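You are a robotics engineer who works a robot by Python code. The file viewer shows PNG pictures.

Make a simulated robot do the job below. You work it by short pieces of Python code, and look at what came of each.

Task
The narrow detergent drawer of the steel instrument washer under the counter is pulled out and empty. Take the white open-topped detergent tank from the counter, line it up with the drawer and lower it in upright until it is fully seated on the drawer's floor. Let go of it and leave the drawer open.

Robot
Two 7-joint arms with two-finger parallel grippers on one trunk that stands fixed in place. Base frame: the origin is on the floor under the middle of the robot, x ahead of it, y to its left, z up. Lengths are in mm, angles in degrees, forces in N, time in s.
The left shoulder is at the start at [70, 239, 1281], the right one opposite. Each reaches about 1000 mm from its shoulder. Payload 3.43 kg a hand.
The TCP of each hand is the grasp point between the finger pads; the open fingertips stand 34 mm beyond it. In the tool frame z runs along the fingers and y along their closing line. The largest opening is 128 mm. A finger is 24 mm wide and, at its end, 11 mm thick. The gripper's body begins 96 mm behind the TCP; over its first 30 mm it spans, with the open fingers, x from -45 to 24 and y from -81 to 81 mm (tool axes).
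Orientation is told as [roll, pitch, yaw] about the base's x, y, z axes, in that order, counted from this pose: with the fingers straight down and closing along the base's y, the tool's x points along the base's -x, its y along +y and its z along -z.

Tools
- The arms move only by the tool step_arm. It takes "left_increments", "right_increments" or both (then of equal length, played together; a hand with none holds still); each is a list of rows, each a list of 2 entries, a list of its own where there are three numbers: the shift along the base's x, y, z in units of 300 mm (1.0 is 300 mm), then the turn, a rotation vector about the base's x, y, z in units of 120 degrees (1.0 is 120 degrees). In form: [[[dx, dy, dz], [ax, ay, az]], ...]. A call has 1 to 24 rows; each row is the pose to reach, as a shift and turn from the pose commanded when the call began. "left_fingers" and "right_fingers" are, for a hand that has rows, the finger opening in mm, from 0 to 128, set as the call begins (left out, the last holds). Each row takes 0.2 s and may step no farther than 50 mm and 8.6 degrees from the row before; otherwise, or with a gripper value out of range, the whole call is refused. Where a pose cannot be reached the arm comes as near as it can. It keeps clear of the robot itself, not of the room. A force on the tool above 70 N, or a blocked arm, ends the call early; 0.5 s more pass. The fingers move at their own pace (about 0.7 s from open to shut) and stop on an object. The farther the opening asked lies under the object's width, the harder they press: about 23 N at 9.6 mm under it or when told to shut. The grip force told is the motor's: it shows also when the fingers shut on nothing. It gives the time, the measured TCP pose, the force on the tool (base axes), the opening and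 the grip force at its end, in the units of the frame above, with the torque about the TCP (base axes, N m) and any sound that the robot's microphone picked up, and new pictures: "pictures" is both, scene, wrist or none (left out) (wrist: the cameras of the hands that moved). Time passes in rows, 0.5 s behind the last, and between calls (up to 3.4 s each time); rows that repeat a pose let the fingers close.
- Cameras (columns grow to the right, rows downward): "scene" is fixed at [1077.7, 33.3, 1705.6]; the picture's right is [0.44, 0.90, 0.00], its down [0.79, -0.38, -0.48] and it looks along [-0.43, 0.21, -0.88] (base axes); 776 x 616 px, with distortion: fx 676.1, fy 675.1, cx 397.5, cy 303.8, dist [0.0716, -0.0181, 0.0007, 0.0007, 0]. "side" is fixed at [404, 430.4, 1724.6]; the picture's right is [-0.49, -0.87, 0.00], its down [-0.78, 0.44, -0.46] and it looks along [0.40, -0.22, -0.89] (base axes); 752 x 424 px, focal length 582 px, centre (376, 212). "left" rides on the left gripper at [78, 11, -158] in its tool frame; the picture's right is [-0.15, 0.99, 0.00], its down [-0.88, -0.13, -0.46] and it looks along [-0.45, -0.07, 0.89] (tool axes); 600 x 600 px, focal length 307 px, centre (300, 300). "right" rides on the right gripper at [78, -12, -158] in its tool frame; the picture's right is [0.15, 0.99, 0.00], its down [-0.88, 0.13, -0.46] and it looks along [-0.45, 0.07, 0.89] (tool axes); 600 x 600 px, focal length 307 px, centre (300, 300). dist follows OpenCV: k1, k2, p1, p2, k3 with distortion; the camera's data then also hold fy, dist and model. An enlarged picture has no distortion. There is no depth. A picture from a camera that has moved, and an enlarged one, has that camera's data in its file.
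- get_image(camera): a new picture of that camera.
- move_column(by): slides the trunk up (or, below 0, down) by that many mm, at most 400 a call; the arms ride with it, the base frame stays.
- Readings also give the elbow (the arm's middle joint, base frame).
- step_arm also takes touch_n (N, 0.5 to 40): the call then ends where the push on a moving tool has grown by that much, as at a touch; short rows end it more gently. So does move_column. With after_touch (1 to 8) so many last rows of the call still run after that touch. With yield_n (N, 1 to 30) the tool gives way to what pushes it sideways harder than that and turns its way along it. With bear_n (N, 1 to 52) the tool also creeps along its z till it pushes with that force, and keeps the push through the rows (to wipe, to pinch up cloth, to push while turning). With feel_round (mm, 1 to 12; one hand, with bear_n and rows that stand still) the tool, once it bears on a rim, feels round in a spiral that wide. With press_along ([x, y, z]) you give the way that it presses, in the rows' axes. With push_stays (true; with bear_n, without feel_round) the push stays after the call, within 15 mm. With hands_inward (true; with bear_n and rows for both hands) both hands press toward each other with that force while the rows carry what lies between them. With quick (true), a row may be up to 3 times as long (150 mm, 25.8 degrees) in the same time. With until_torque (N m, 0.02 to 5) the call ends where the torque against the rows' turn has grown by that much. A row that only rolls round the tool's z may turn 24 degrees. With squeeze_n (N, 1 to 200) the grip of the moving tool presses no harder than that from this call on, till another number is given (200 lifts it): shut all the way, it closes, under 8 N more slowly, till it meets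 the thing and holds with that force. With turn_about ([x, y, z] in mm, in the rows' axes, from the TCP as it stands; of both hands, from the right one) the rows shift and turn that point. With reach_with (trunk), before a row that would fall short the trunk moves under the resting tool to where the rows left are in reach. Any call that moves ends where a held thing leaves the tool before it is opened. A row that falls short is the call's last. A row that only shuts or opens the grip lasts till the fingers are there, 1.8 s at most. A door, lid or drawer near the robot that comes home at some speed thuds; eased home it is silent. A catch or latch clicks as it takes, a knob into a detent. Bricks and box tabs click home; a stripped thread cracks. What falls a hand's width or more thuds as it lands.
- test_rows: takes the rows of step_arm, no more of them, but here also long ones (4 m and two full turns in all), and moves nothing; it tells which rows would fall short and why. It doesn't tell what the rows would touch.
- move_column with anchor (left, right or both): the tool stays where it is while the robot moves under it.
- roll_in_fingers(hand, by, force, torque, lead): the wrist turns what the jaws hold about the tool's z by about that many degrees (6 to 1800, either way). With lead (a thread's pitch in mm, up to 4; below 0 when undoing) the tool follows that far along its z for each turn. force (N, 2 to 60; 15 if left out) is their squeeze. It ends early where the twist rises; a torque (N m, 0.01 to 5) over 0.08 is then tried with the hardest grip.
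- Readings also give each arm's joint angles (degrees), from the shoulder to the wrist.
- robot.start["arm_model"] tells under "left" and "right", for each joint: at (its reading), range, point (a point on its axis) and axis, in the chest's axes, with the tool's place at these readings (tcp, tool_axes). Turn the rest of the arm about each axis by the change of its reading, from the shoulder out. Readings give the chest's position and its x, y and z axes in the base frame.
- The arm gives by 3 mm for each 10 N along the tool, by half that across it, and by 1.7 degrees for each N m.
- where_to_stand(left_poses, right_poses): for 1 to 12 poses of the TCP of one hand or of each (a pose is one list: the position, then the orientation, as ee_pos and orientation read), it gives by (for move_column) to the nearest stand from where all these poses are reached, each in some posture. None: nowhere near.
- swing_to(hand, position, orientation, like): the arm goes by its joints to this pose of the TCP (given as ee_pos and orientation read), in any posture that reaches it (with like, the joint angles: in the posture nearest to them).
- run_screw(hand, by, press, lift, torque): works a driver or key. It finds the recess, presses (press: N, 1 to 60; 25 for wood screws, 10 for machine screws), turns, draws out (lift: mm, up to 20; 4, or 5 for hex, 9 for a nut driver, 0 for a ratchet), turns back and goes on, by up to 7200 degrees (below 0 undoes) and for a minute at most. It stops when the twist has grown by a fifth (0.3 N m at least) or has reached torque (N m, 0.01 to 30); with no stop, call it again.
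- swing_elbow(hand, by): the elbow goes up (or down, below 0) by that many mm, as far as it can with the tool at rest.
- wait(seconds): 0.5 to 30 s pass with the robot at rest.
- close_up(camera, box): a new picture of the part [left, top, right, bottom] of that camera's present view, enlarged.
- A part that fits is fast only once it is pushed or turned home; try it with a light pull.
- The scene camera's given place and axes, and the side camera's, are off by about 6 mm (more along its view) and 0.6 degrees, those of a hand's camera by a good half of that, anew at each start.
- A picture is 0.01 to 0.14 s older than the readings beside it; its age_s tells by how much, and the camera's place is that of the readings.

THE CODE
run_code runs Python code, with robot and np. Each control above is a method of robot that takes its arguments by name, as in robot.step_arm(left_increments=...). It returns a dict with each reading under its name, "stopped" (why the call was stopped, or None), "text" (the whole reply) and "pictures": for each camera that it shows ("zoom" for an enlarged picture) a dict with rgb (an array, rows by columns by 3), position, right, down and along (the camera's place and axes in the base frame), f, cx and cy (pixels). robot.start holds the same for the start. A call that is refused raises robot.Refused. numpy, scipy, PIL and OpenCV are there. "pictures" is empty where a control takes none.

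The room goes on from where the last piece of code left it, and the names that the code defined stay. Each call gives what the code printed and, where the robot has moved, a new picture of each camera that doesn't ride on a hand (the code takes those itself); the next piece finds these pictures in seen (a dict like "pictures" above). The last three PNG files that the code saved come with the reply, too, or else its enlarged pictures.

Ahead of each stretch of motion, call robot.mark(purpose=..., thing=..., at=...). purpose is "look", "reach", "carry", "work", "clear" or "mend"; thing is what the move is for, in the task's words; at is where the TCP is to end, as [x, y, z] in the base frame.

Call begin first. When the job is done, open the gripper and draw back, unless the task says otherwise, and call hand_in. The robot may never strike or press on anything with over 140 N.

Request:
begin()

```text
The code runs in /workdir/runs/start0.
clock: 0.0
left_ee_pos: [545.2, 407.1, 1115.7]
left_orientation: [-0.1, 0.0, 0.0]
left_ft_force: [0.7, -0.6, 0.3]
left_wrist_torque: [0.0, 0.0, -0.04]
left_grip_width: 128.3
left_grip_force: 0.0
left_joint angles: [69.7, 60.2, -50.0, 108.9, 87.2, -114.0, 44.5]
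left_elbow: [296.8, 598.5, 1220.0]
right_ee_pos: [637.3, -89.3, 1129.6]
right_orientation: [0.0, 0.1, 0.0]
right_ft_force: [-0.1, 0.2, 0.9]
right_wrist_torque: [0.0, -0.02, 0.02]
right_grip_width: 127.9
right_grip_force: 0.0
right_joint angles: [88.3, 23.0, -73.8, 90.8, -91.5, 105.5, -112.6]
right_elbow: [475.6, -378.0, 1278.8]
trunk travel left (down, up): [-761.0, 179.0]
chest position: [5.6, 1.5, 1280.1]
chest axes: [[1.0, 0.0002, -0.0043], [-0.0002, 1.0, -0.0012], [0.0043, 0.0012, 1.0]]
at 0 s; pictures: scene, side
```

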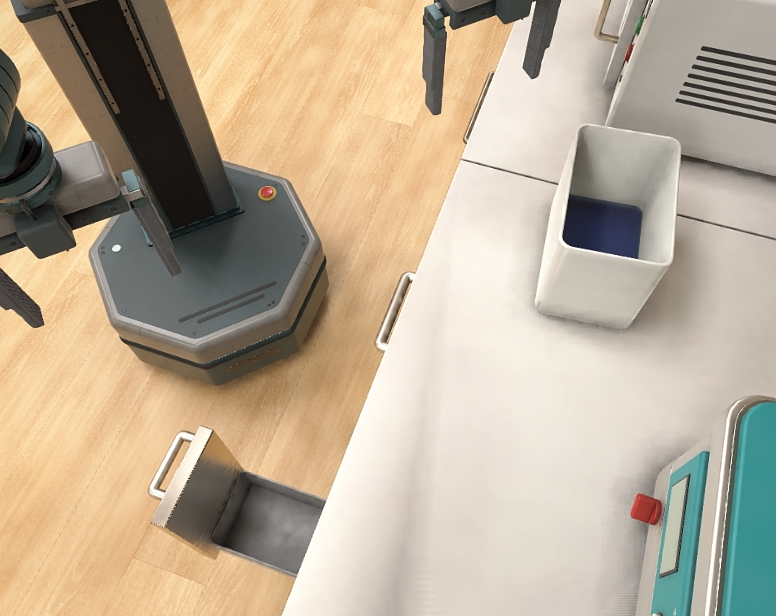

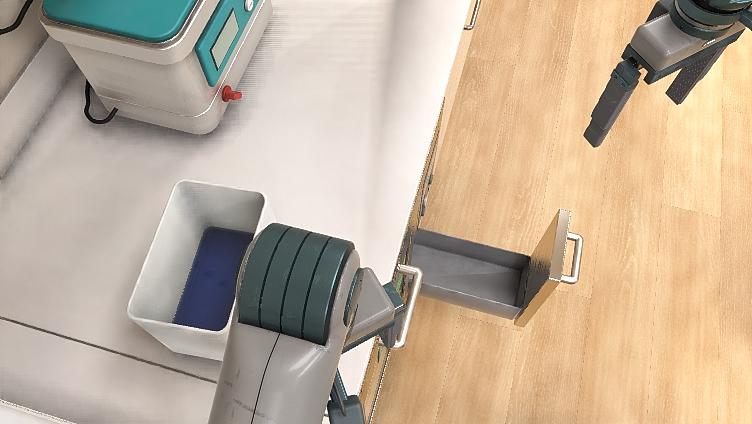

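```python
import numpy as np, cv2
from PIL import Image
print(robot.start.keys())
P={}
for c in ['scene','side','left','right']:
    r=robot.get_image(camera=c)
    p=r['pictures'][c]; P[c]=p
    print(c,{k:(v if k!='rgb' else v.shape) for k,v in p.items()})
Image.fromarray(P['left']['rgb']).save('l.png');Image.fromarray(P['right']['rgb']).save('r.png')
print(robot.start['arm_model'])
```

```text
dict_keys(['stopped', 'text', 'clock', 'left_ee_pos', 'left_orientation', 'left_ft_force', 'left_wrist_torque', 'left_grip_width', 'left_grip_force', 'left_joint angles', 'left_elbow', 'right_ee_pos', 'right_orientation', 'right_ft_force', 'right_wrist_torque', 'right_grip_width', 'right_grip_force', 'right_joint angles', 'right_elbow', 'trunk travel left (down, up)', 'chest position', 'chest axes', 'pictures', 'arm_model'])
scene {'position': array([1077.7,   33.3, 1705.6]), 'right': array([0.4359, 0.9   , 0.    ]), 'down': array([ 0.7902, -0.3827, -0.4786]), 'along': array([-0.4308,  0.2086, -0.878 ]), 'f': 676.1, 'cx': 397.5, 'cy': 303.8, 'fy': 675.1, 'dist': array([ 0.0716, -0.0181,  0.0007,  0.0007,  0.    ]), 'model': 'radial', 'age_s': 0.032, 'rgb': (616, 776, 3)}
side {'position': array([ 404. ,  430.4, 1724.6]), 'right': array([-0.4891, -0.8722,  0.    ]), 'down': array([-0.7762,  0.4353, -0.4561]), 'along': array([ 0.3978, -0.2231, -0.8899]), 'f': 582.5, 'cx': 376.0, 'cy': 212.0, 'age_s': 0.032, 'rgb': (424, 752, 3)}
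left {'position': array([ 468.8,  420.7, 1275.2]), 'right': array([ 1.461e-01,  9.893e-01, -9.000e-04]), 'down': array([ 0.881 , -0.1296,  0.455 ]), 'along': array([ 0.4501, -0.0673, -0.8904]), 'f': 306.7, 'cx': 300.0, 'cy': 300.0, 'age_s': 0.03, 'rgb': (600, 600, 3)}
right {'position': array([ 559.9,  -98.7, 1286.8]), 'right': array([-0.1465,  0.9892, -0.0014]), 'down': array([0.8809, 0.131 , 0.4549]), 'along': array([ 0.4501,  0.0654, -0.8906]), 'f': 306.7, 'cx': 300.0, 'cy': 300.0, 'age_s': 0.038, 'rgb': (600, 600, 3)}
{'left': {'at': [69.69, 60.21, -49.97, 108.86, 87.19, -113.97, 44.53], 'range': [[-66.0, 170.0], [-23.0, 147.0], [-147.0, 147.0], [2.0, 144.0], [-164.0, 164.0], [-115.0, 115.0], [-172.0, 172.0]], 'point': [[64.5, 161.7, 0.8], [64.5, 237.9, 0.9], [124.5, 349.5, -20.8], [292.0, 597.3, -59.4], [385.2, 551.1, -16.5], [533.7, 404.4, 77.5], [534.1, 404.4, 22.5]], 'axis': [[0.0, -1.0, -0.0012], [0.3431, -0.0011, 0.9393], [-0.4667, -0.8681, 0.1694], [0.2616, -0.3184, -0.9111], [-0.6486, 0.641, -0.4103], [-0.701, -0.7131, -0.0059], [-0.0073, -0.0011, 1.0]], 'slides': [False, False, False, False, False, False, False], 'tcp': [535.4, 404.6, -158.5], 'tool_axes': [[-1.0, -0.0003, -0.0073], [-0.0003, 1.0, 0.0011], [0.0073, 0.0011, -1.0]]}, 'right': {'at': [88.35, 22.96, -73.8, 90.85, -91.52, 105.49, -112.56], 'range': [[-66.0, 170.0], [-23.0, 147.0], [-147.0, 147.0], [2.0, 144.0], [-164.0, 164.0], [-115.0, 115.0], [-172.0, 172.0]], 'point': [[64.5, -164.8, 0.4], [64.5, -241.0, 0.4], [182.8, -291.1, -2.6], [471.3, -379.3, -0.7], [541.1, -295.7, 27.9], [625.3, -92.1, 89.9], [625.7, -92.1, 34.9]], 'axis': [[0.0, -1.0, -0.0012], [-0.0245, 0.0012, -0.9997], [0.9205, -0.3901, -0.0231], [-0.0852, -0.258, 0.9624], [0.3677, 0.8896, 0.2711], [-0.9234, 0.3837, -0.0066], [0.0077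, 0.0013, -1.0]], 'slides': [False, False, False, False, False, False, False], 'tcp': [627.1, -91.8, -146.1], 'tool_axes': [[-1.0, 0.0, -0.0077], [0.0, 1.0, 0.0013], [0.0077, 0.0013, -1.0]]}}
at 0 s; pictures: l.png, r.png
```

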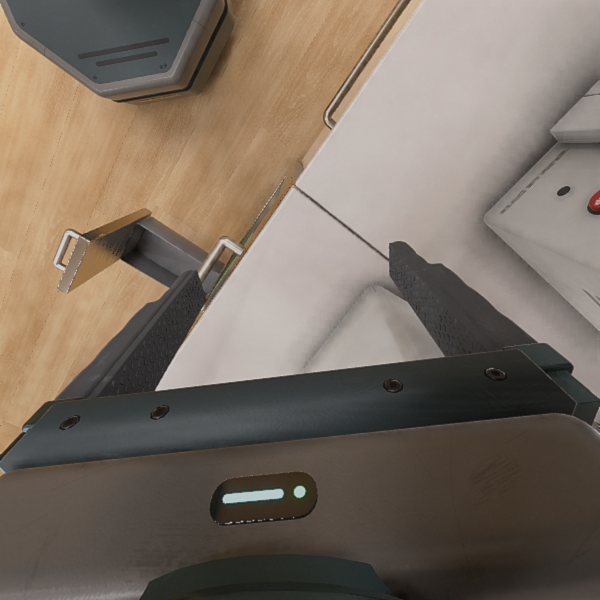

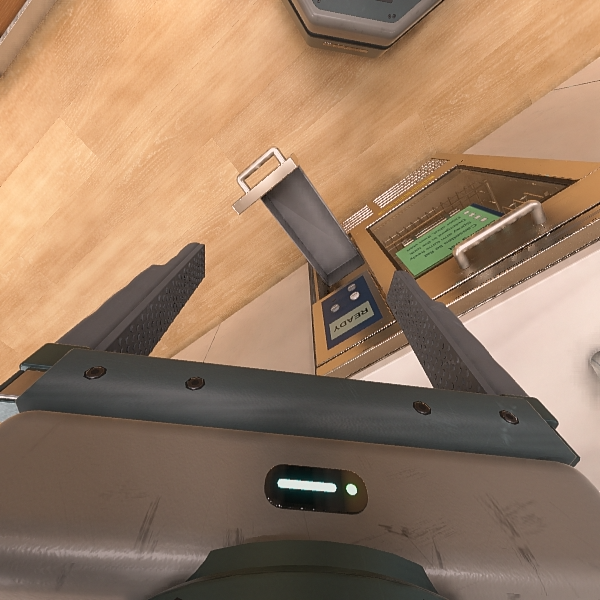

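```python
Z={}
def zoom(cam,box,name):
    r=robot.close_up(camera=cam,box=box)
    p=r['pictures']['zoom']; Z[name]=p
    Image.fromarray(p['rgb']).save(name+'.png')
    print(name,{k:(v if k!='rgb' else v.shape) for k,v in p.items()})
    return p
zoom('scene',[500,110,720,340],'st')
zoom('side',[100,165,320,375],'dt')
zoom('right',[220,130,400,310],'rd');
```

```text
st {'position': array([1077.7,   33.3, 1705.6]), 'right': array([0.4359, 0.9   , 0.    ]), 'down': array([ 0.7902, -0.3827, -0.4786]), 'along': array([-0.4308,  0.2086, -0.878 ]), 'f': 1818.3, 'cx': -175.7, 'cy': 518.3, 'age_s': 0.032, 'rgb': (616, 776, 3)}
dt {'position': array([ 404. ,  430.4, 1724.6]), 'right': array([-0.4891, -0.8722,  0.    ]), 'down': array([-0.7762,  0.4353, -0.4561]), 'along': array([ 0.3978, -0.2231, -0.8899]), 'f': 1176.0, 'cx': 711.2, 'cy': 94.9, 'age_s': 0.032, 'rgb': (424, 752, 3)}
rd {'position': array([ 559.9,  -98.7, 1286.8]), 'right': array([-0.1465,  0.9892, -0.0014]), 'down': array([0.8809, 0.131 , 0.4549]), 'along': array([ 0.4501,  0.0654, -0.8906]), 'f': 1022.4, 'cx': 266.7, 'cy': 566.7, 'age_s': 0.038, 'rgb': (600, 600, 3)}
at 0 s; pictures: st.png, dt.png, rd.png
```

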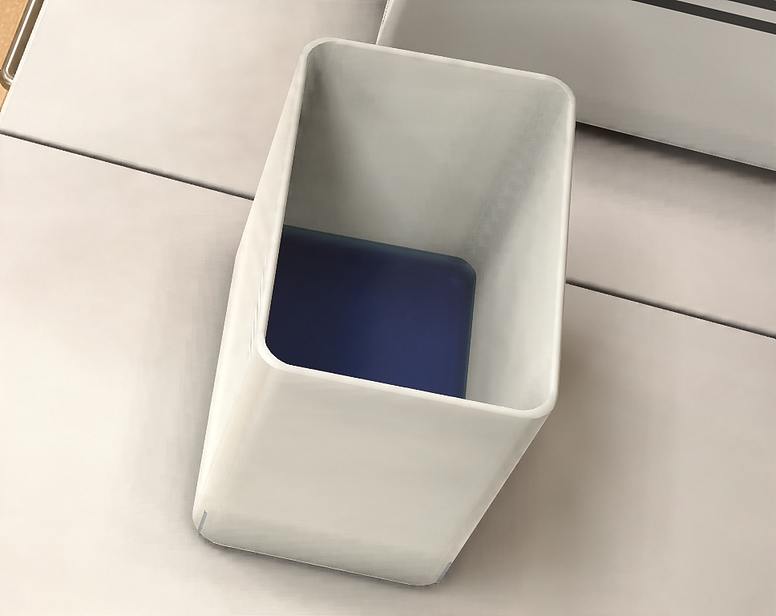

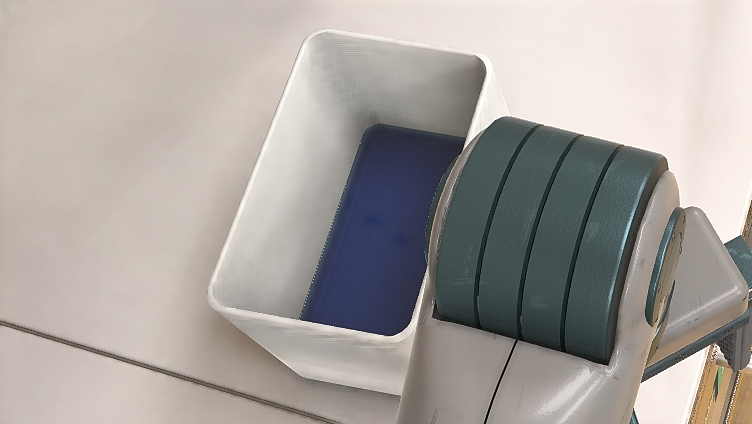

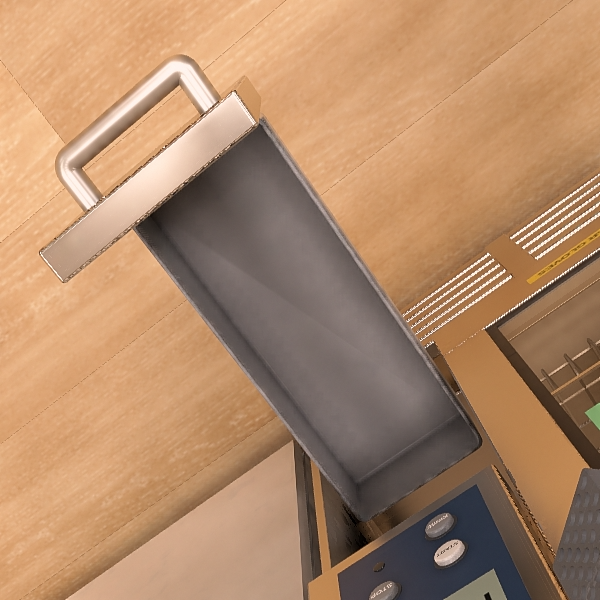

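```python
zoom('scene',[135,405,345,605],'sd')
zoom('side',[395,180,605,350],'dd')
zoom('left',[40,170,260,330],'ld');
```

```text
sd {'position': array([1077.7,   33.3, 1705.6]), 'right': array([0.4359, 0.9   , 0.    ]), 'down': array([ 0.7902, -0.3827, -0.4786]), 'along': array([-0.4308,  0.2086, -0.878 ]), 'f': 2110.7, 'cx': 874.2, 'cy': -312.7, 'age_s': 0.032, 'rgb': (616, 776, 3)}
dd {'position': array([ 404. ,  430.4, 1724.6]), 'right': array([-0.4891, -0.8722,  0.    ]), 'down': array([-0.7762,  0.4353, -0.4561]), 'along': array([ 0.3978, -0.2231, -0.8899]), 'f': 1452.7, 'cx': 66.7, 'cy': 79.8, 'age_s': 0.032, 'rgb': (424, 752, 3)}
ld {'position': array([ 468.8,  420.7, 1275.2]), 'right': array([ 1.461e-01,  9.893e-01, -9.000e-04]), 'down': array([ 0.881 , -0.1296,  0.455 ]), 'along': array([ 0.4501, -0.0673, -0.8904]), 'f': 836.5, 'cx': 709.1, 'cy': 436.4, 'age_s': 0.03, 'rgb': (600, 600, 3)}
at 0 s; pictures: sd.png, dd.png, ld.png
```

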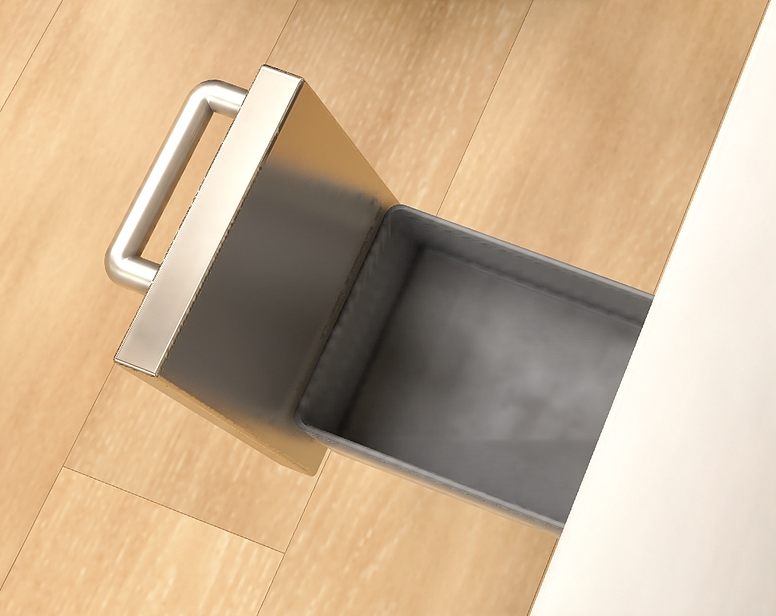

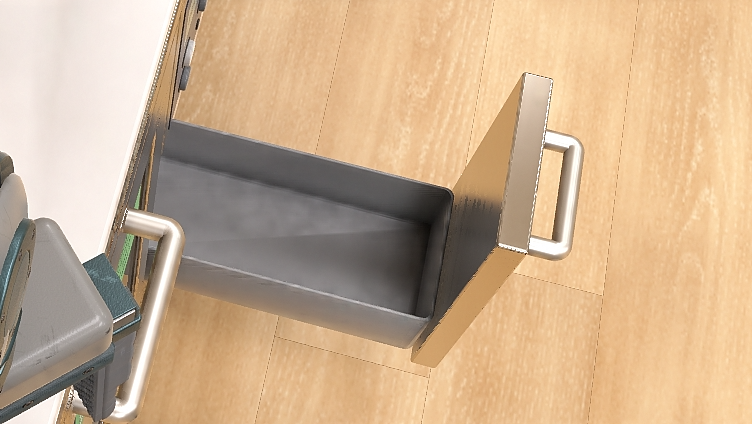

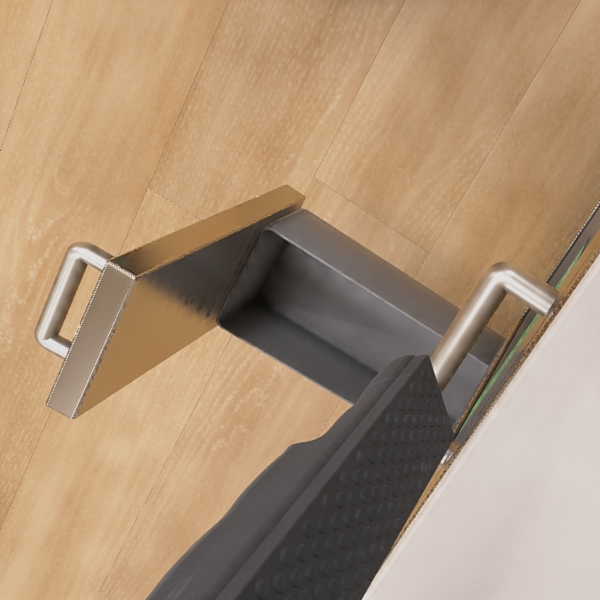

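```python
np.set_printoptions(precision=1,suppress=True)
def ray(p,u,v):
    if 'dist' in p:
        K=np.array([[p['f'],0,p['cx']],[0,p['fy'],p['cy']],[0,0,1]])
        x,y=cv2.undistortPoints(np.array([[[u,v]]],float),K,np.array(p['dist']))[0,0]
    else:
        x=(u-p['cx'])/p['f'];y=(v-p['cy'])/p['f']
    d=np.array(p['along'])+x*np.array(p['right'])+y*np.array(p['down'])
    return np.array(p['position'],float),d/np.linalg.norm(d)
def proj(p,X):
    d=np.array(X,float)-p['position']
    x=d@p['right']/(d@p['along']);y=d@p['down']/(d@p['along'])
    if 'dist' in p:
        k1,k2,p1,p2,k3=p['dist'];r2=x*x+y*y;s=1+k1*r2+k2*r2*r2+k3*r2**3
        x,y=x*s+2*p1*x*y+p2*(r2+2*x*x),y*s+p1*(r2+2*y*y)+2*p2*x*y
    return np.stack([p['f']*x+p['cx'],p.get('fy',p['f'])*y+p['cy']],-1)
def tri(*obs):
    A=np.zeros((3,3));b=np.zeros(3);R=[]
    for p,u,v in obs:
        if isinstance(p,str): p=Z[p] if p in Z else P[p]
        o,d=ray(p,u,v);M=np.eye(3)-np.outer(d,d);A+=M;b+=M@o;R.append((o,M))
    X=np.linalg.solve(A,b)
    return X,np.array([np.linalg.norm(M@(X-o)) for o,M in R])
def onz(p,u,v,z):
    if isinstance(p,str): p=Z[p] if p in Z else P[p]
    o,d=ray(p,u,v);return o+d*(z-o[2])/d[2]
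print('panel oA',tri(('sd',263,65),('dd',527,252),('rd',235,90),('ld',108,261)))
print('panel iA',tri(('sd',303,79),('dd',498,245),('rd',257,124),('ld',137,277)))
print('panel iB',tri(('sd',158,376),('dd',525,72),('rd',64,283),('ld',74,419)))
print('panel oB',tri(('sd',114,360),('dd',553,78),('rd',39,252),('ld',46,404)))
print('tub fA',tri(('sd',394,202),('dd',433,320),('rd',263,115),('ld',265,226)))
print('tub fB',tri(('sd',293,422),('dd',455,188),('ld',216,321)))
print('floor fB',tri(('dd',432,223),('ld',259,298)))
# tank
print('t1',tri(('st',250,360),('dt',493,54)))
print('t2',tri(('st',553,421),('dt',311,26)))
print('t3',tri(('st',577,81),('dt',203,307)))
print('t4',tri(('st',308,34),('dt',410,345)))
print('seam edge',tri(('scene',462,159),('left',294,184)))
```

```text
panel oA (array([ 587. , -113.6,  572.8]), array([5.5, 2.4, 2.5, 4. ]))
panel iA (array([604.2, -96.7, 571.5]), array([5.8, 2.5, 3.1, 4.1]))
panel iB (array([ 723.6, -214.8,  573.8]), array([5.9, 3.6, 1.4, 4.5]))
panel oB (array([ 705.7, -232.8,  573.9]), array([5.7, 3.9, 1.1, 4.9]))
tub fA (array([612.4, -95. , 346.6]), array([7.2, 4. , 0.5, 4.5]))
tub fB (array([ 713.4, -198.1,  342. ]), array([7.3, 6.1, 7.1]))
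floor fB (array([ 721.4, -216.6,  211.1]), array([3.6, 3.6]))
t1 (array([ 781.9,  372.7, 1081.9]), array([1.9, 1.9]))
t2 (array([ 858.9,  466.2, 1080.3]), array([0.3, 0.3]))
t3 (array([ 715.9,  585.2, 1079.2]), array([0.7, 0.7]))
t4 (array([ 638.7,  491.8, 1078.8]), array([0.8, 0.8]))
seam edge (array([509.2, 411.4, 918.5]), array([3.9, 3.9]))
at 0 s; pictures: none, as the robot has not moved
```

```python
for n,(u,v) in dict(fA=(263,115),bA=(484,443),bB=(360,523)).items(): print(n,onz('rd',u,v,345))
print('edge',onz('scene',462,159,915),onz('scene',284,612,915),onz('scene',514,25,915),onz('side',470,0,915),onz('side',404,245,915))
for z in (890,900,910,920): print(z,onz('st',190,540,z),onz('st',440,593,z),onz('dt',298,378,z))
zoom('right',[300,215,380,295],'rd2')
zoom('right',[225,140,315,230],'rd3')
zoom('right',[290,140,600,400],'rd4');
```

```text
fA [612.9 -95.3 345. ]
bA [870.9 160.  345. ]
bB [972.8  56.6 345. ]
edge [508.7 416.4 915. ] [970.7 -47.9 915. ] [291.5 632.7 915. ] [1076.6 -153.7  915. ] [696.  217.9 915. ]
890 [769.7 388.7 890. ] [849.9 485.4 890. ] [723.6 587.5 890. ]
900 [773.5 384.3 900. ] [852.7 479.9 900. ] [719.7 585.6 900. ]
910 [777.3 380.  910. ] [855.5 474.4 910. ] [715.9 583.7 910. ]
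920 [781.  375.6 920. ] [858.3 468.8 920. ] [712.1 581.8 920. ]
rd2 {'position': array([ 559.9,  -98.7, 1286.8]), 'right': array([-0.1,  1. , -0. ]), 'down': array([0.9, 0.1, 0.5]), 'along': array([ 0.5,  0.1, -0.9]), 'f': 2300.3, 'cx': 0.0, 'cy': 637.5, 'age_s': 0.038, 'rgb': (600, 600, 3)}
rd3 {'position': array([ 559.9,  -98.7, 1286.8]), 'right': array([-0.1,  1. , -0. ]), 'down': array([0.9, 0.1, 0.5]), 'along': array([ 0.5,  0.1, -0.9]), 'f': 2044.7, 'cx': 500.0, 'cy': 1066.7, 'age_s': 0.038, 'rgb': (600, 600, 3)}
rd4 {'position': array([ 559.9,  -98.7, 1286.8]), 'right': array([-0.1,  1. , -0. ]), 'down': array([0.9, 0.1, 0.5]), 'along': array([ 0.5,  0.1, -0.9]), 'f': 593.6, 'cx': 19.4, 'cy': 358.1, 'age_s': 0.038, 'rgb': (600, 600, 3)}
at 0 s; pictures: rd2.png, rd3.png, rd4.png
```

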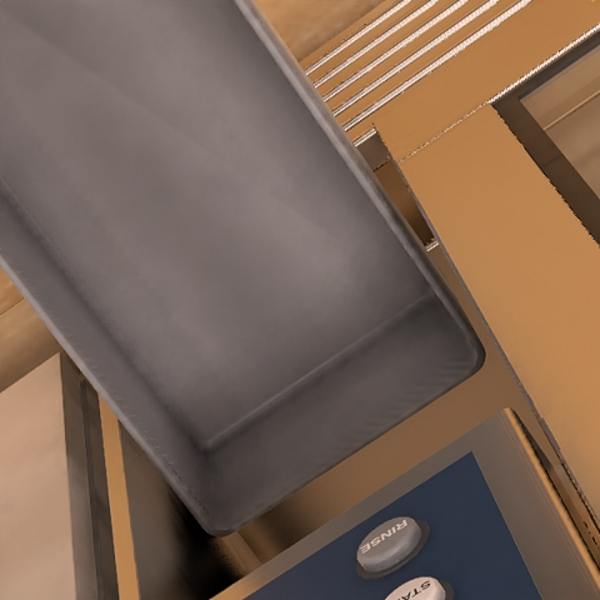

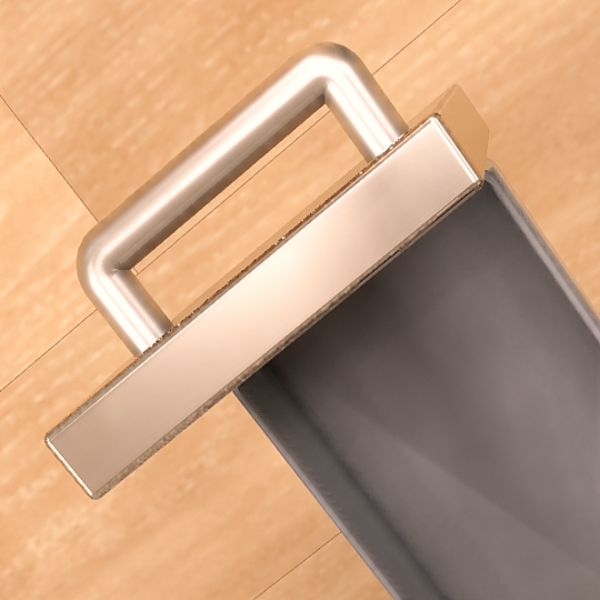

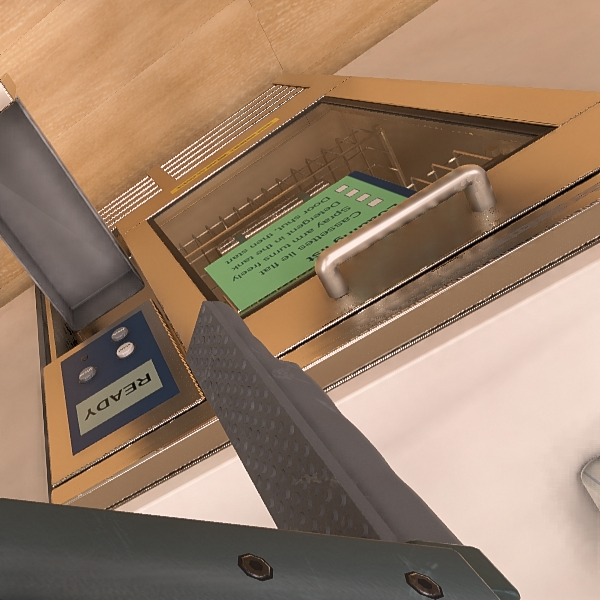

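```python
def onplane(p,u,v,n,c):
    if isinstance(p,str): p=Z[p] if p in Z else P[p]
    o,d=ray(p,u,v);n=np.array(n,float);return o+d*(c-o@n)/(d@n)
U=np.array([1,1,0])/2**.5;V=np.array([-1,1,0])/2**.5
def uvz(X): return np.array([X@U,X@V,X[2]])
for px in [(205,452),(437,290)]: print(uvz(onplane('rd2',*px,U,724)))
for px in [(212,542),(490,362)]: print(uvz(onz('rd2',*px,345)))
print('far thing',onz('right',40,0,0),onz('right',0,75,0))
from scipy.spatial.transform import Rotation as Rot
R0=np.diag([-1.,1,-1])
def toolR(o): return Rot.from_euler('xyz',o,degrees=True).as_matrix()@R0
def tips(r,h):
    R=toolR(r[h+'_orientation']);t=np.array(r[h+'_ee_pos']);w=r[h+'_grip_width']/2
    return [np.array([t+R@np.array([x,s*y,34]) for x,y in [(-12,w),(12,w),(12,w+11),(-12,w+11)]]) for s in (1,-1)]
def draw(p,polys,name,col=(255,0,0)):
    im=np.ascontiguousarray(p['rgb']).copy()
    for X in polys:
        cv2.polylines(im,[np.round(proj(p,X)*16).astype(np.int32)],True,col,1,cv2.LINE_AA,4)
    Image.fromarray(im).save(name+'.png')
s=robot.start
draw(zoom('scene',[410,0,570,127],'sl'),tips(s,'left'),'sl')
draw(zoom('scene',[0,180,200,340],'sr'),tips(s,'right'),'sr')
draw(zoom('side',[560,50,740,160],'dr'),tips(s,'right'),'dr')
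```

```text
[ 724.  -640.   261.6]
[ 724.  -508.1  253.9]
[ 729.6 -647.9  345. ]
[ 730.3 -503.   345. ]
far thing [ 282.8 -967.9    0. ] [  504.3 -1149.1     0. ]
sl {'position': array([1077.7,   33.3, 1705.6]), 'right': array([0.4, 0.9, 0. ]), 'down': array([ 0.8, -0.4, -0.5]), 'along': array([-0.4,  0.2, -0.9]), 'f': 3307.7, 'cx': -60.0, 'cy': 1471.9, 'age_s': 0.032, 'rgb': (616, 776, 3)}
sr {'position': array([1077.7,   33.3, 1705.6]), 'right': array([0.4, 0.9, 0. ]), 'down': array([ 0.8, -0.4, -0.5]), 'along': array([-0.4,  0.2, -0.9]), 'f': 2616.3, 'cx': 1518.7, 'cy': 476.2, 'age_s': 0.032, 'rgb': (616, 776, 3)}
dr {'position': array([ 404. ,  430.4, 1724.6]), 'right': array([-0.5, -0.9,  0. ]), 'down': array([-0.8,  0.4, -0.5]), 'along': array([ 0.4, -0.2, -0.9]), 'f': 2245.1, 'cx': -680.1, 'cy': 624.4, 'age_s': 0.032, 'rgb': (424, 752, 3)}
at 0 s; pictures: sl.png, sr.png, dr.png
```

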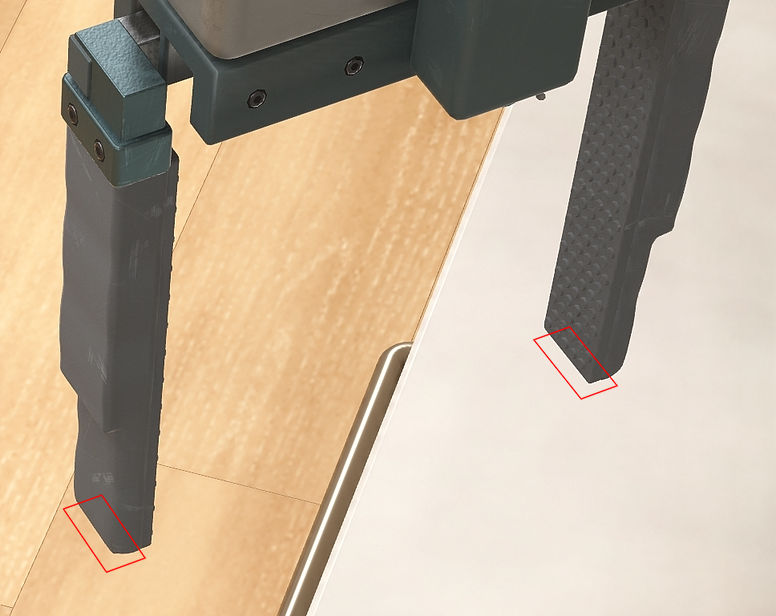

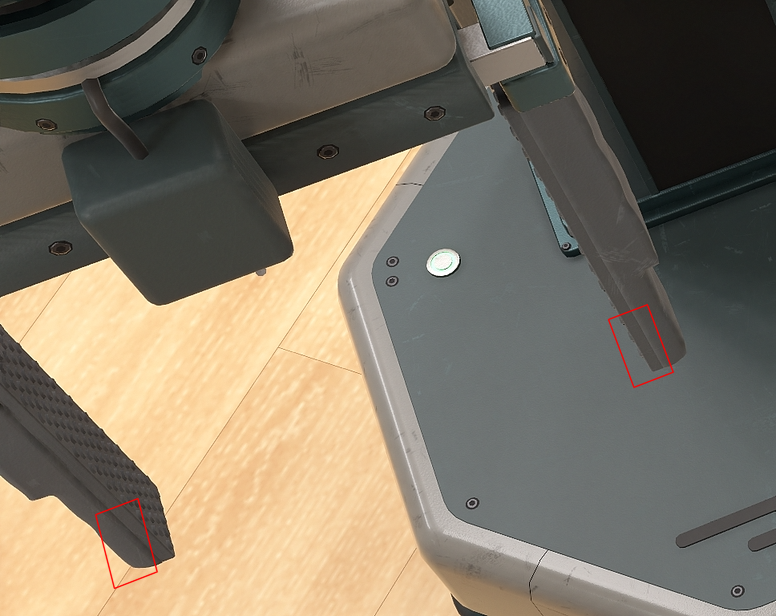

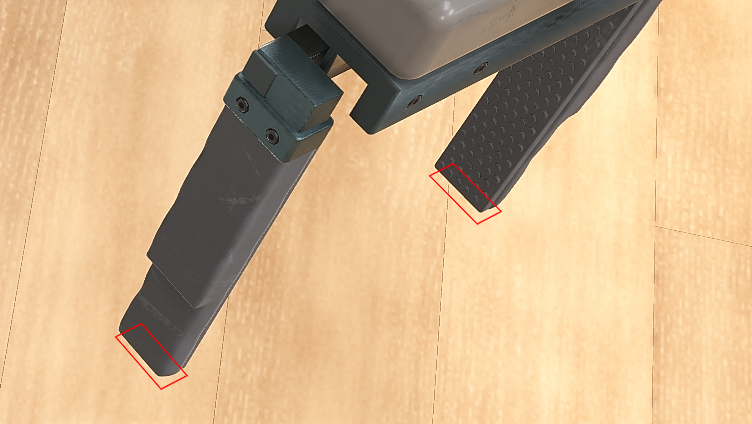

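```python
draw(zoom('left',[150,235,250,335],'lf1'),tips(s,'left'),'lf1')
draw(zoom('left',[360,215,460,315],'lf2'),tips(s,'left'),'lf2')
draw(zoom('right',[140,215,240,315],'rf1'),tips(s,'right'),'rf1')
draw(zoom('right',[350,235,450,335],'rf2'),tips(s,'right'),'rf2')
def cat(names,out):
    Image.fromarray(np.concatenate([np.array(Image.open(n+'.png')) for n in names],1)).save(out+'.png')
zoom('left',[0,0,240,120],'lb');zoom('right',[280,0,460,90],'rb')
zoom('scene',[80,200,340,400],'sb')
cat(['lb','rb'],'c2')
a=np.concatenate([np.concatenate([np.array(Image.open(n+'.png')) for n in ns],1) for ns in (['lf1','lf2'],['rf1','rf2'])],0)
Image.fromarray(a).save('c1.png')
```

```text
lf1 {'position': array([ 468.8,  420.7, 1275.2]), 'right': array([ 0.1,  1. , -0. ]), 'down': array([ 0.9, -0.1,  0.5]), 'along': array([ 0.5, -0.1, -0.9]), 'f': 1840.3, 'cx': 900.0, 'cy': 390.0, 'age_s': 0.03, 'rgb': (600, 600, 3)}
lf2 {'position': array([ 468.8,  420.7, 1275.2]), 'right': array([ 0.1,  1. , -0. ]), 'down': array([ 0.9, -0.1,  0.5]), 'along': array([ 0.5, -0.1, -0.9]), 'f': 1840.3, 'cx': -360.0, 'cy': 510.0, 'age_s': 0.03, 'rgb': (600, 600, 3)}
rf1 {'position': array([ 559.9,  -98.7, 1286.8]), 'right': array([-0.1,  1. , -0. ]), 'down': array([0.9, 0.1, 0.5]), 'along': array([ 0.5,  0.1, -0.9]), 'f': 1840.3, 'cx': 960.0, 'cy': 510.0, 'age_s': 0.038, 'rgb': (600, 600, 3)}
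rf2 {'position': array([ 559.9,  -98.7, 1286.8]), 'right': array([-0.1,  1. , -0. ]), 'down': array([0.9, 0.1, 0.5]), 'along': array([ 0.5,  0.1, -0.9]), 'f': 1840.3, 'cx': -300.0, 'cy': 390.0, 'age_s': 0.038, 'rgb': (600, 600, 3)}
lb {'position': array([ 468.8,  420.7, 1275.2]), 'right': array([ 0.1,  1. , -0. ]), 'down': array([ 0.9, -0.1,  0.5]), 'along': array([ 0.5, -0.1, -0.9]), 'f': 766.8, 'cx': 750.0, 'cy': 750.0, 'age_s': 0.03, 'rgb': (600, 600, 3)}
rb {'position': array([ 559.9,  -98.7, 1286.8]), 'right': array([-0.1,  1. , -0. ]), 'down': array([0.9, 0.1, 0.5]), 'along': array([ 0.5,  0.1, -0.9]), 'f': 1022.4, 'cx': 66.7, 'cy': 1000.0, 'age_s': 0.038, 'rgb': (600, 600, 3)}
sb {'position': array([1077.7,   33.3, 1705.6]), 'right': array([0.4, 0.9, 0. ]), 'down': array([ 0.8, -0.4, -0.5]), 'along': array([-0.4,  0.2, -0.9]), 'f': 2050.6, 'cx': 950.0, 'cy': 319.4, 'age_s': 0.032, 'rgb': (616, 776, 3)}
at 0 s; pictures: sb.png, c2.png, c1.png
```

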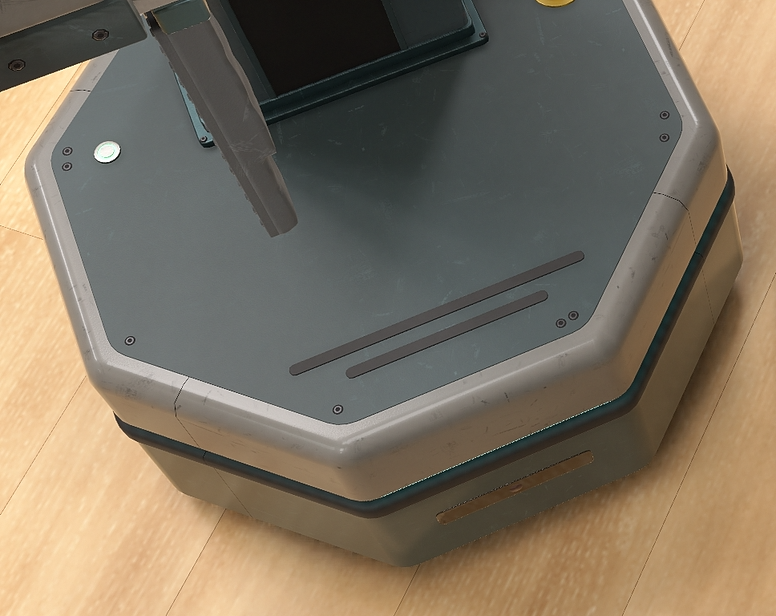

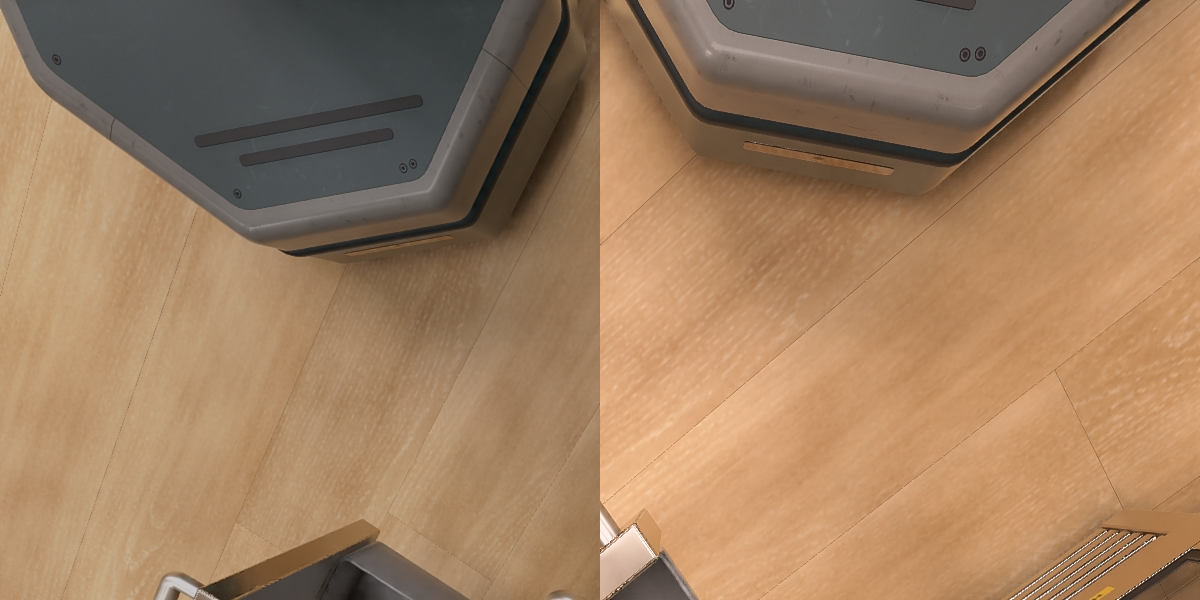

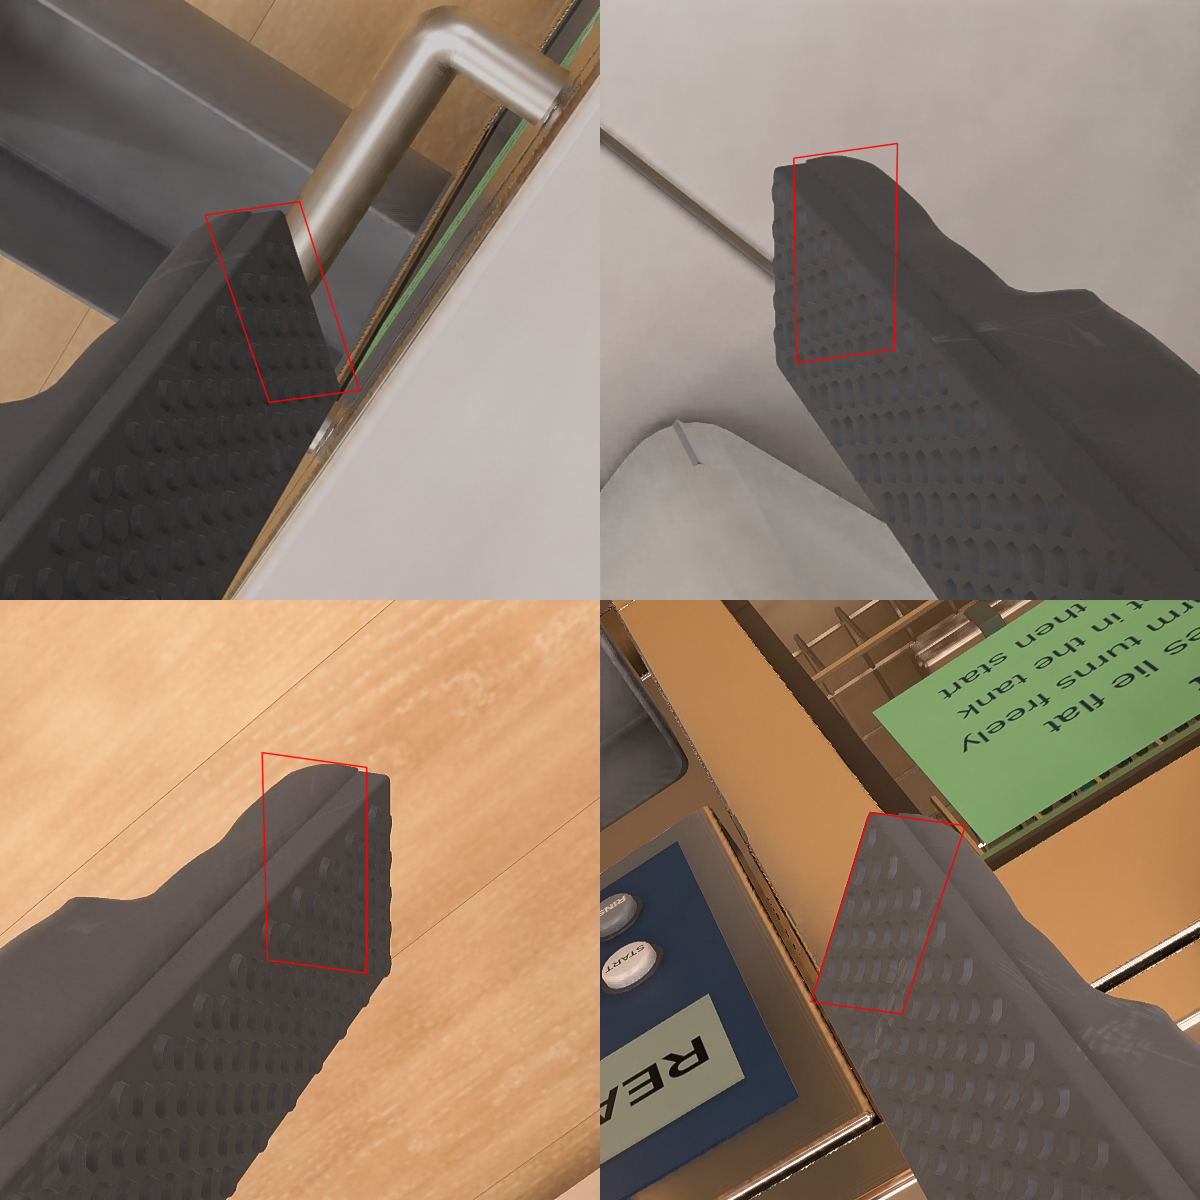

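```python
from scipy.optimize import least_squares
camof=dict(st='scene',sd='scene',sl='scene',sr='scene',sb='scene',scene='scene',dt='side',dd='side',dr='side',side='side',
 rd='right',rd2='right',rd3='right',rd4='right',rf1='right',rf2='right',rb='right',right='right',ld='left',lf1='left',lf2='left',lb='left',left='left')
def pic(n): return Z[n] if n in Z else P[n]
def corr(p,c):
    q=dict(p);B=np.stack([p['right'],p['down'],p['along']],1)
    B2=B@Rot.from_rotvec(np.radians(c[3:])).as_matrix()
    q['position']=np.array(p['position'])+B@c[:3];q['right'],q['down'],q['along']=B2.T
    return q
def tp(r,h,x,sy):
    return np.array(r[h+'_ee_pos'])+toolR(r[h+'_orientation'])@np.array([x,sy*63.7,34])
known=[(tp(s,'left',0,1),'sl',566.5,355),(tp(s,'left',-11.7,-1),'sl',152,545),
 (tp(s,'right',0,-1),'sr',166.5,521.5),(tp(s,'right',-11.7,1),'sr',652,371),
 (tp(s,'right',0,-1),'dr',457.5,188.5),(tp(s,'right',11.7,1),'dr',187,366),
 (tp(s,'left',12,-1),'lf1',283,210),(tp(s,'left',-12,-1),'lf1',342,395),(tp(s,'left',12,1),'lf2',175,167),(tp(s,'left',-12,1),'lf2',177,368),
 (tp(s,'right',12,-1),'rf1',389,176),(tp(s,'right',-12,-1),'rf1',390,378),(tp(s,'right',12,1),'rf2',270,212),(tp(s,'right',-12,1),'rf2',212,400)]
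free={'oA':[('sd',263,65),('dd',527,252),('rd3',438,113),('ld',108,261)],
'iA':[('sd',303,79),('dd',498,245),('rd3',483,183),('ld',137,277)],
'iB':[('sd',158,376),('dd',525,72),('rd3',93,499),('ld',74,419)],
'oB':[('sd',114,360),('dd',553,78),('rd3',44,438),('ld',46,404)],
'b1':[('sb',337.5,409),('lb',237,193.5),('rb',129,2)],
'b2':[('sb',561,323),('lb',403,168),('rb',365,55)],
'b3':[('sb',573.5,315.5),('lb',413,163.5),('rb',380.5,53.5)],
'b4':[('sb',129.5,340.5),('lb',56.5,60)],
't1':[('st',250,360),('dt',493,54)],'t2':[('st',553,421),('dt',311,26)],'t3':[('st',577,81),('dt',203,307)],'t4':[('st',308,34),('dt',410,345)],
'seam':[('scene',462,159),('left',294,184)]}
for n,px in [('sd',(64,466)),('sd',(284,553)),('dd',(430,378)),('dd',(276,337)),('dd',(603,295)),('ld',(148,187)),('ld',(315,178)),('ld',(428,252)),('dr',(655,227)),('sr',(279,348)),('rb',(456,370)),('lb',(388,512)),('lb',(237,523))]:
    print(n,px,onz(n,*px,0))
```

```text
sd (64, 466) [ 581.8 -416.4    0. ]
sd (284, 553) [ 714.8 -284.3    0. ]
dd (430, 378) [ 607.7 -186.6    0. ]
dd (276, 337) [741.4 -52.3   0. ]
dd (603, 295) [ 588.2 -435.3    0. ]
ld (148, 187) [ 580.  -440.2    0. ]
ld (315, 178) [ 603.8 -189.8    0. ]
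ld (428, 252) [735.1 -57.2   0. ]
dr (655, 227) [  924.8 -1314.8     0. ]
sr (279, 348) [-271.7 -364.1    0. ]
rb (456, 370) [396.8 298.2   0. ]
lb (388, 512) [ 602.  -190.3    0. ]
lb (237, 523) [ 582.8 -439.1    0. ]
at 0 s; pictures: none, as the robot has not moved
```

```python
free.update({'f1':[('sd',64,466),('dd',603,295),('ld',148,187)],'f2':[('dd',430,378),('ld',315,178)],'f3':[('dd',276,337),('ld',428,252)]})
cams=['scene','side','left','right']
def bundle():
    names=list(free)
    X0=np.concatenate([np.zeros(24)]+[tri(*free[n])[0] for n in names])
    def res(x):
        C={c:x[6*i:6*i+6] for i,c in enumerate(cams)};r=[]
        for c in cams:
            sg=np.array([4,4,6,.4,.4,.4]) if c in('scene','side') else np.array([2,2,3,.25,.25,.25])
            r+=list(C[c]/sg)
        def e(X,n,u,v,smm):
            q=corr(pic(n),C[camof[n]]);d=(X-q['position'])@q['along']
            return list((proj(q,X)-[u,v])/np.hypot(1.5,smm*q['f']/d))
        for X,n,u,v in known: r+=e(X,n,u,v,0.7 if camof[n] in('scene','side') else 0.4)
        for i,nm in enumerate(names):
            X=x[24+3*i:27+3*i]
            for n,u,v in free[nm]: r+=e(X,n,u,v,0.7)
            if nm[0]=='f': r.append(X[2]/1.5)
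        return np.array(r)
    o=least_squares(res,X0)
    C={c:o.x[6*i:6*i+6] for i,c in enumerate(cams)}
    F={nm:o.x[24+3*i:27+3*i] for i,nm in enumerate(names)}
    sd=np.sqrt(np.diag(np.linalg.inv(o.jac.T@o.jac)))
    print('chi2',2*o.cost,len(o.fun)-len(X0),'max',np.abs(o.fun).max())
    for c in cams: print(c,np.round(C[c],2).tolist())
    for i,nm in enumerate(names): print(nm,F[nm],uvz(F[nm]),sd[24+3*i:27+3*i])
    return C,F
C,F=bundle()
def cp(n): return corr(pic(n),C[camof[n]])
for a,b in [('t1','t2'),('t2','t3'),('t3','t4'),('t4','t1'),('iA','iB')]:
    d=F[b]-F[a];print(a,b,np.linalg.norm(d),np.degrees(np.arctan2(d[1],d[0])))
```

```text
chi2 28.916556967666384 71 max 1.8651145909085858
scene [1.85, 1.69, -4.24, -0.17, -0.33, 0.05]
side [2.18, -0.66, 4.51, -0.16, -0.08, 0.2]
left [0.87, -1.22, 0.82, -0.1, 0.28, -0.03]
right [-0.86, 0.23, -3.17, 0.08, -0.12, 0.15]
oA [ 587.  -117.8  560.8] [ 331.8 -498.4  560.8] [1.3 1.2 2.2]
iA [ 604.9 -100.3  560.4] [ 356.8 -498.7  560.4] [1.3 1.2 2.2]
iB [ 725.8 -221.3  560.1] [ 356.7 -669.7  560.1] [1.4 1.3 2.3]
oB [ 707.7 -239.5  560. ] [ 331.  -669.8  560. ] [1.4 1.4 2.3]
b1 [ 234.4 -101.3  260.6] [  94.1 -237.4  260.6] [2.6 1.9 4.7]
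b2 [238.3  83.6 259.6] [ 227.7 -109.4  259.6] [2.6 1.7 4.7]
b3 [235.7  95.3 258.8] [234.  -99.3 258.8] [2.6 1.7 4.7]
b4 [ 103.3 -232.5  261.1] [ -91.3 -237.5  261.1] [3.3 2.7 5.3]
t1 [ 782.6  370.8 1077. ] [ 815.6 -291.2 1077. ] [1.2 1.4 2.3]
t2 [ 860.4  464.8 1075.7] [ 937.1 -279.7 1075.7] [1.2 1.9 2.6]
t3 [ 717.1  583.8 1075.3] [ 919.9  -94.3 1075.3] [1.6 2.2 2.7]
t4 [ 639.4  490.3 1074.9] [ 798.8 -105.4 1074.9] [1.6 1.6 2.4]
seam [508.4 411.1 911.3] [650.2 -68.8 911.3] [1.6 1.5 3.7]
f1 [ 585.2 -429.7   -0.1] [ 110.  -717.6   -0.1] [2.6 2.3 1.5]
f2 [ 606.  -181.5    0. ] [ 300.2 -556.9    0. ] [2.8 2.5 1.5]
f3 [738.4 -48.7   0. ] [ 487.7 -556.6    0. ] [3.  2.5 1.5]
t1 t2 122.06101575934827 50.40701670459202
t2 t3 186.22765268024781 140.28355571244828
t3 t4 121.59702892923171 -129.74312265850284
t4 t1 186.5592905594311 -39.85708540946236
iA iB 171.01958739590117 -45.02307894176565
at 0 s; pictures: none, as the robot has not moved
```

```python
def tric(*obs): return tri(*[(cp(n),u,v) for n,u,v in obs])
X,e=tric(('sd',394,202),('dd',433,320),('rd',263,115),('ld',265,226));print('fA',uvz(X),e)
X,e=tric(('sd',293,422),('dd',455,188),('ld',216,321));print('fB',uvz(X),e)
X,e=tric(('dd',432,223),('ld',259,298));print('floorB',uvz(X),e)
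print('floor sd',uvz(onplane(cp('sd'),420,246,U,364)),'dd',uvz(onplane(cp('dd'),432,223,U,364)),'ld',uvz(onplane(cp('ld'),259,298,V,-652)))
print('dd floor edge',uvz(onplane(cp('dd'),300,190,V,-652)),uvz(onplane(cp('dd'),432,223,V,-652)))
print('outer bottom',uvz(onplane(cp('dd'),400,347,V,-511)),uvz(onplane(cp('ld'),400,270,V,-511)))
for px in [(212,542),(490,362)]: print(uvz(onz(cp('rd2'),*px,332)))
for px in [(205,452),(437,290)]: print(uvz(onplane(cp('rd2'),*px,U,728)))
print('handle',[uvz(tric(*o)[0]) for o in ([('dd',172,228),('rd4',324,263)],[('dd',127,409),('rd4',474,173),('ld',500,273)])])
def rrect(c,ang,L,W,r,z):
    a=np.radians(ang);e1=np.array([np.cos(a),np.sin(a),0]);e2=np.array([-np.sin(a),np.cos(a),0]);pts=[]
    for k,(sx,sy) in enumerate([(1,1),(-1,1),(-1,-1),(1,-1)]):
        for t in np.linspace(0,np.pi/2,6)+k*np.pi/2:
            pts.append(np.array([c[0],c[1],z])+e1*(sx*(L/2-r)+r*np.cos(t))+e2*(sy*(W/2-r)+r*np.sin(t)))
    return np.array(pts)
Tc=np.mean([F['t%d'%i] for i in (1,2,3,4)],0);print(Tc)
mod=[rrect(Tc,-39.75,186,121.5,11,1075.7),rrect(Tc,-39.75,186,121.5,11,911)]
draw(cp('st'),mod,'o1');draw(cp('dt'),mod,'o2')
Dc=545*U-584*V
mod2=[rrect(Dc,45,376,146,10,332),rrect(Dc,45,368,138,6,240)]
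draw(cp('sd'),mod2,'o3');draw(cp('dd'),mod2,'o4');draw(cp('rd'),mod2,'o5');draw(cp('ld'),mod2,'o6')
def vcat(names,out):
    ims=[Image.open(n+'.png') for n in names];W=max(i.width for i in ims);o=Image.new('RGB',(W,sum(i.height for i in ims)));y=0
    for i in ims:o.paste(i,(0,y));y+=i.height
    o.save(out+'.png')
vcat(['o1','o2'],'c1');vcat(['o3','o4'],'c2');cat(['o5','o6'],'c3')
```

```text
fA [ 363.1 -503.9  330.5] [1.8 1.9 2.7 0.3]
fB [ 360.7 -652.1  322.6] [1.1 2.9 2.4]
floorB [ 358.1 -666.4  196.4] [0.4 0.4]
floor sd [ 364.  -510.7  231.7] dd [ 364.  -650.3  233. ] ld [ 363.9 -652.   220.5]
dd floor edge [ 510.5 -652.   228.6] [ 363.4 -652.   229.3]
outer bottom [ 371.  -511.   210.2] [ 493.1 -511.   215.6]
[ 732.5 -651.9  332. ]
[ 733.7 -504.7  332. ]
[ 728.  -644.4  243.8]
[ 728.  -509.8  237.1]
handle [array([ 617. , -350.1,  784.9]), array([ 615.7, -220.1,  787.3])]
[ 749.9  477.4 1075.7]
at 0 s; pictures: c1.png, c2.png, c3.png
```

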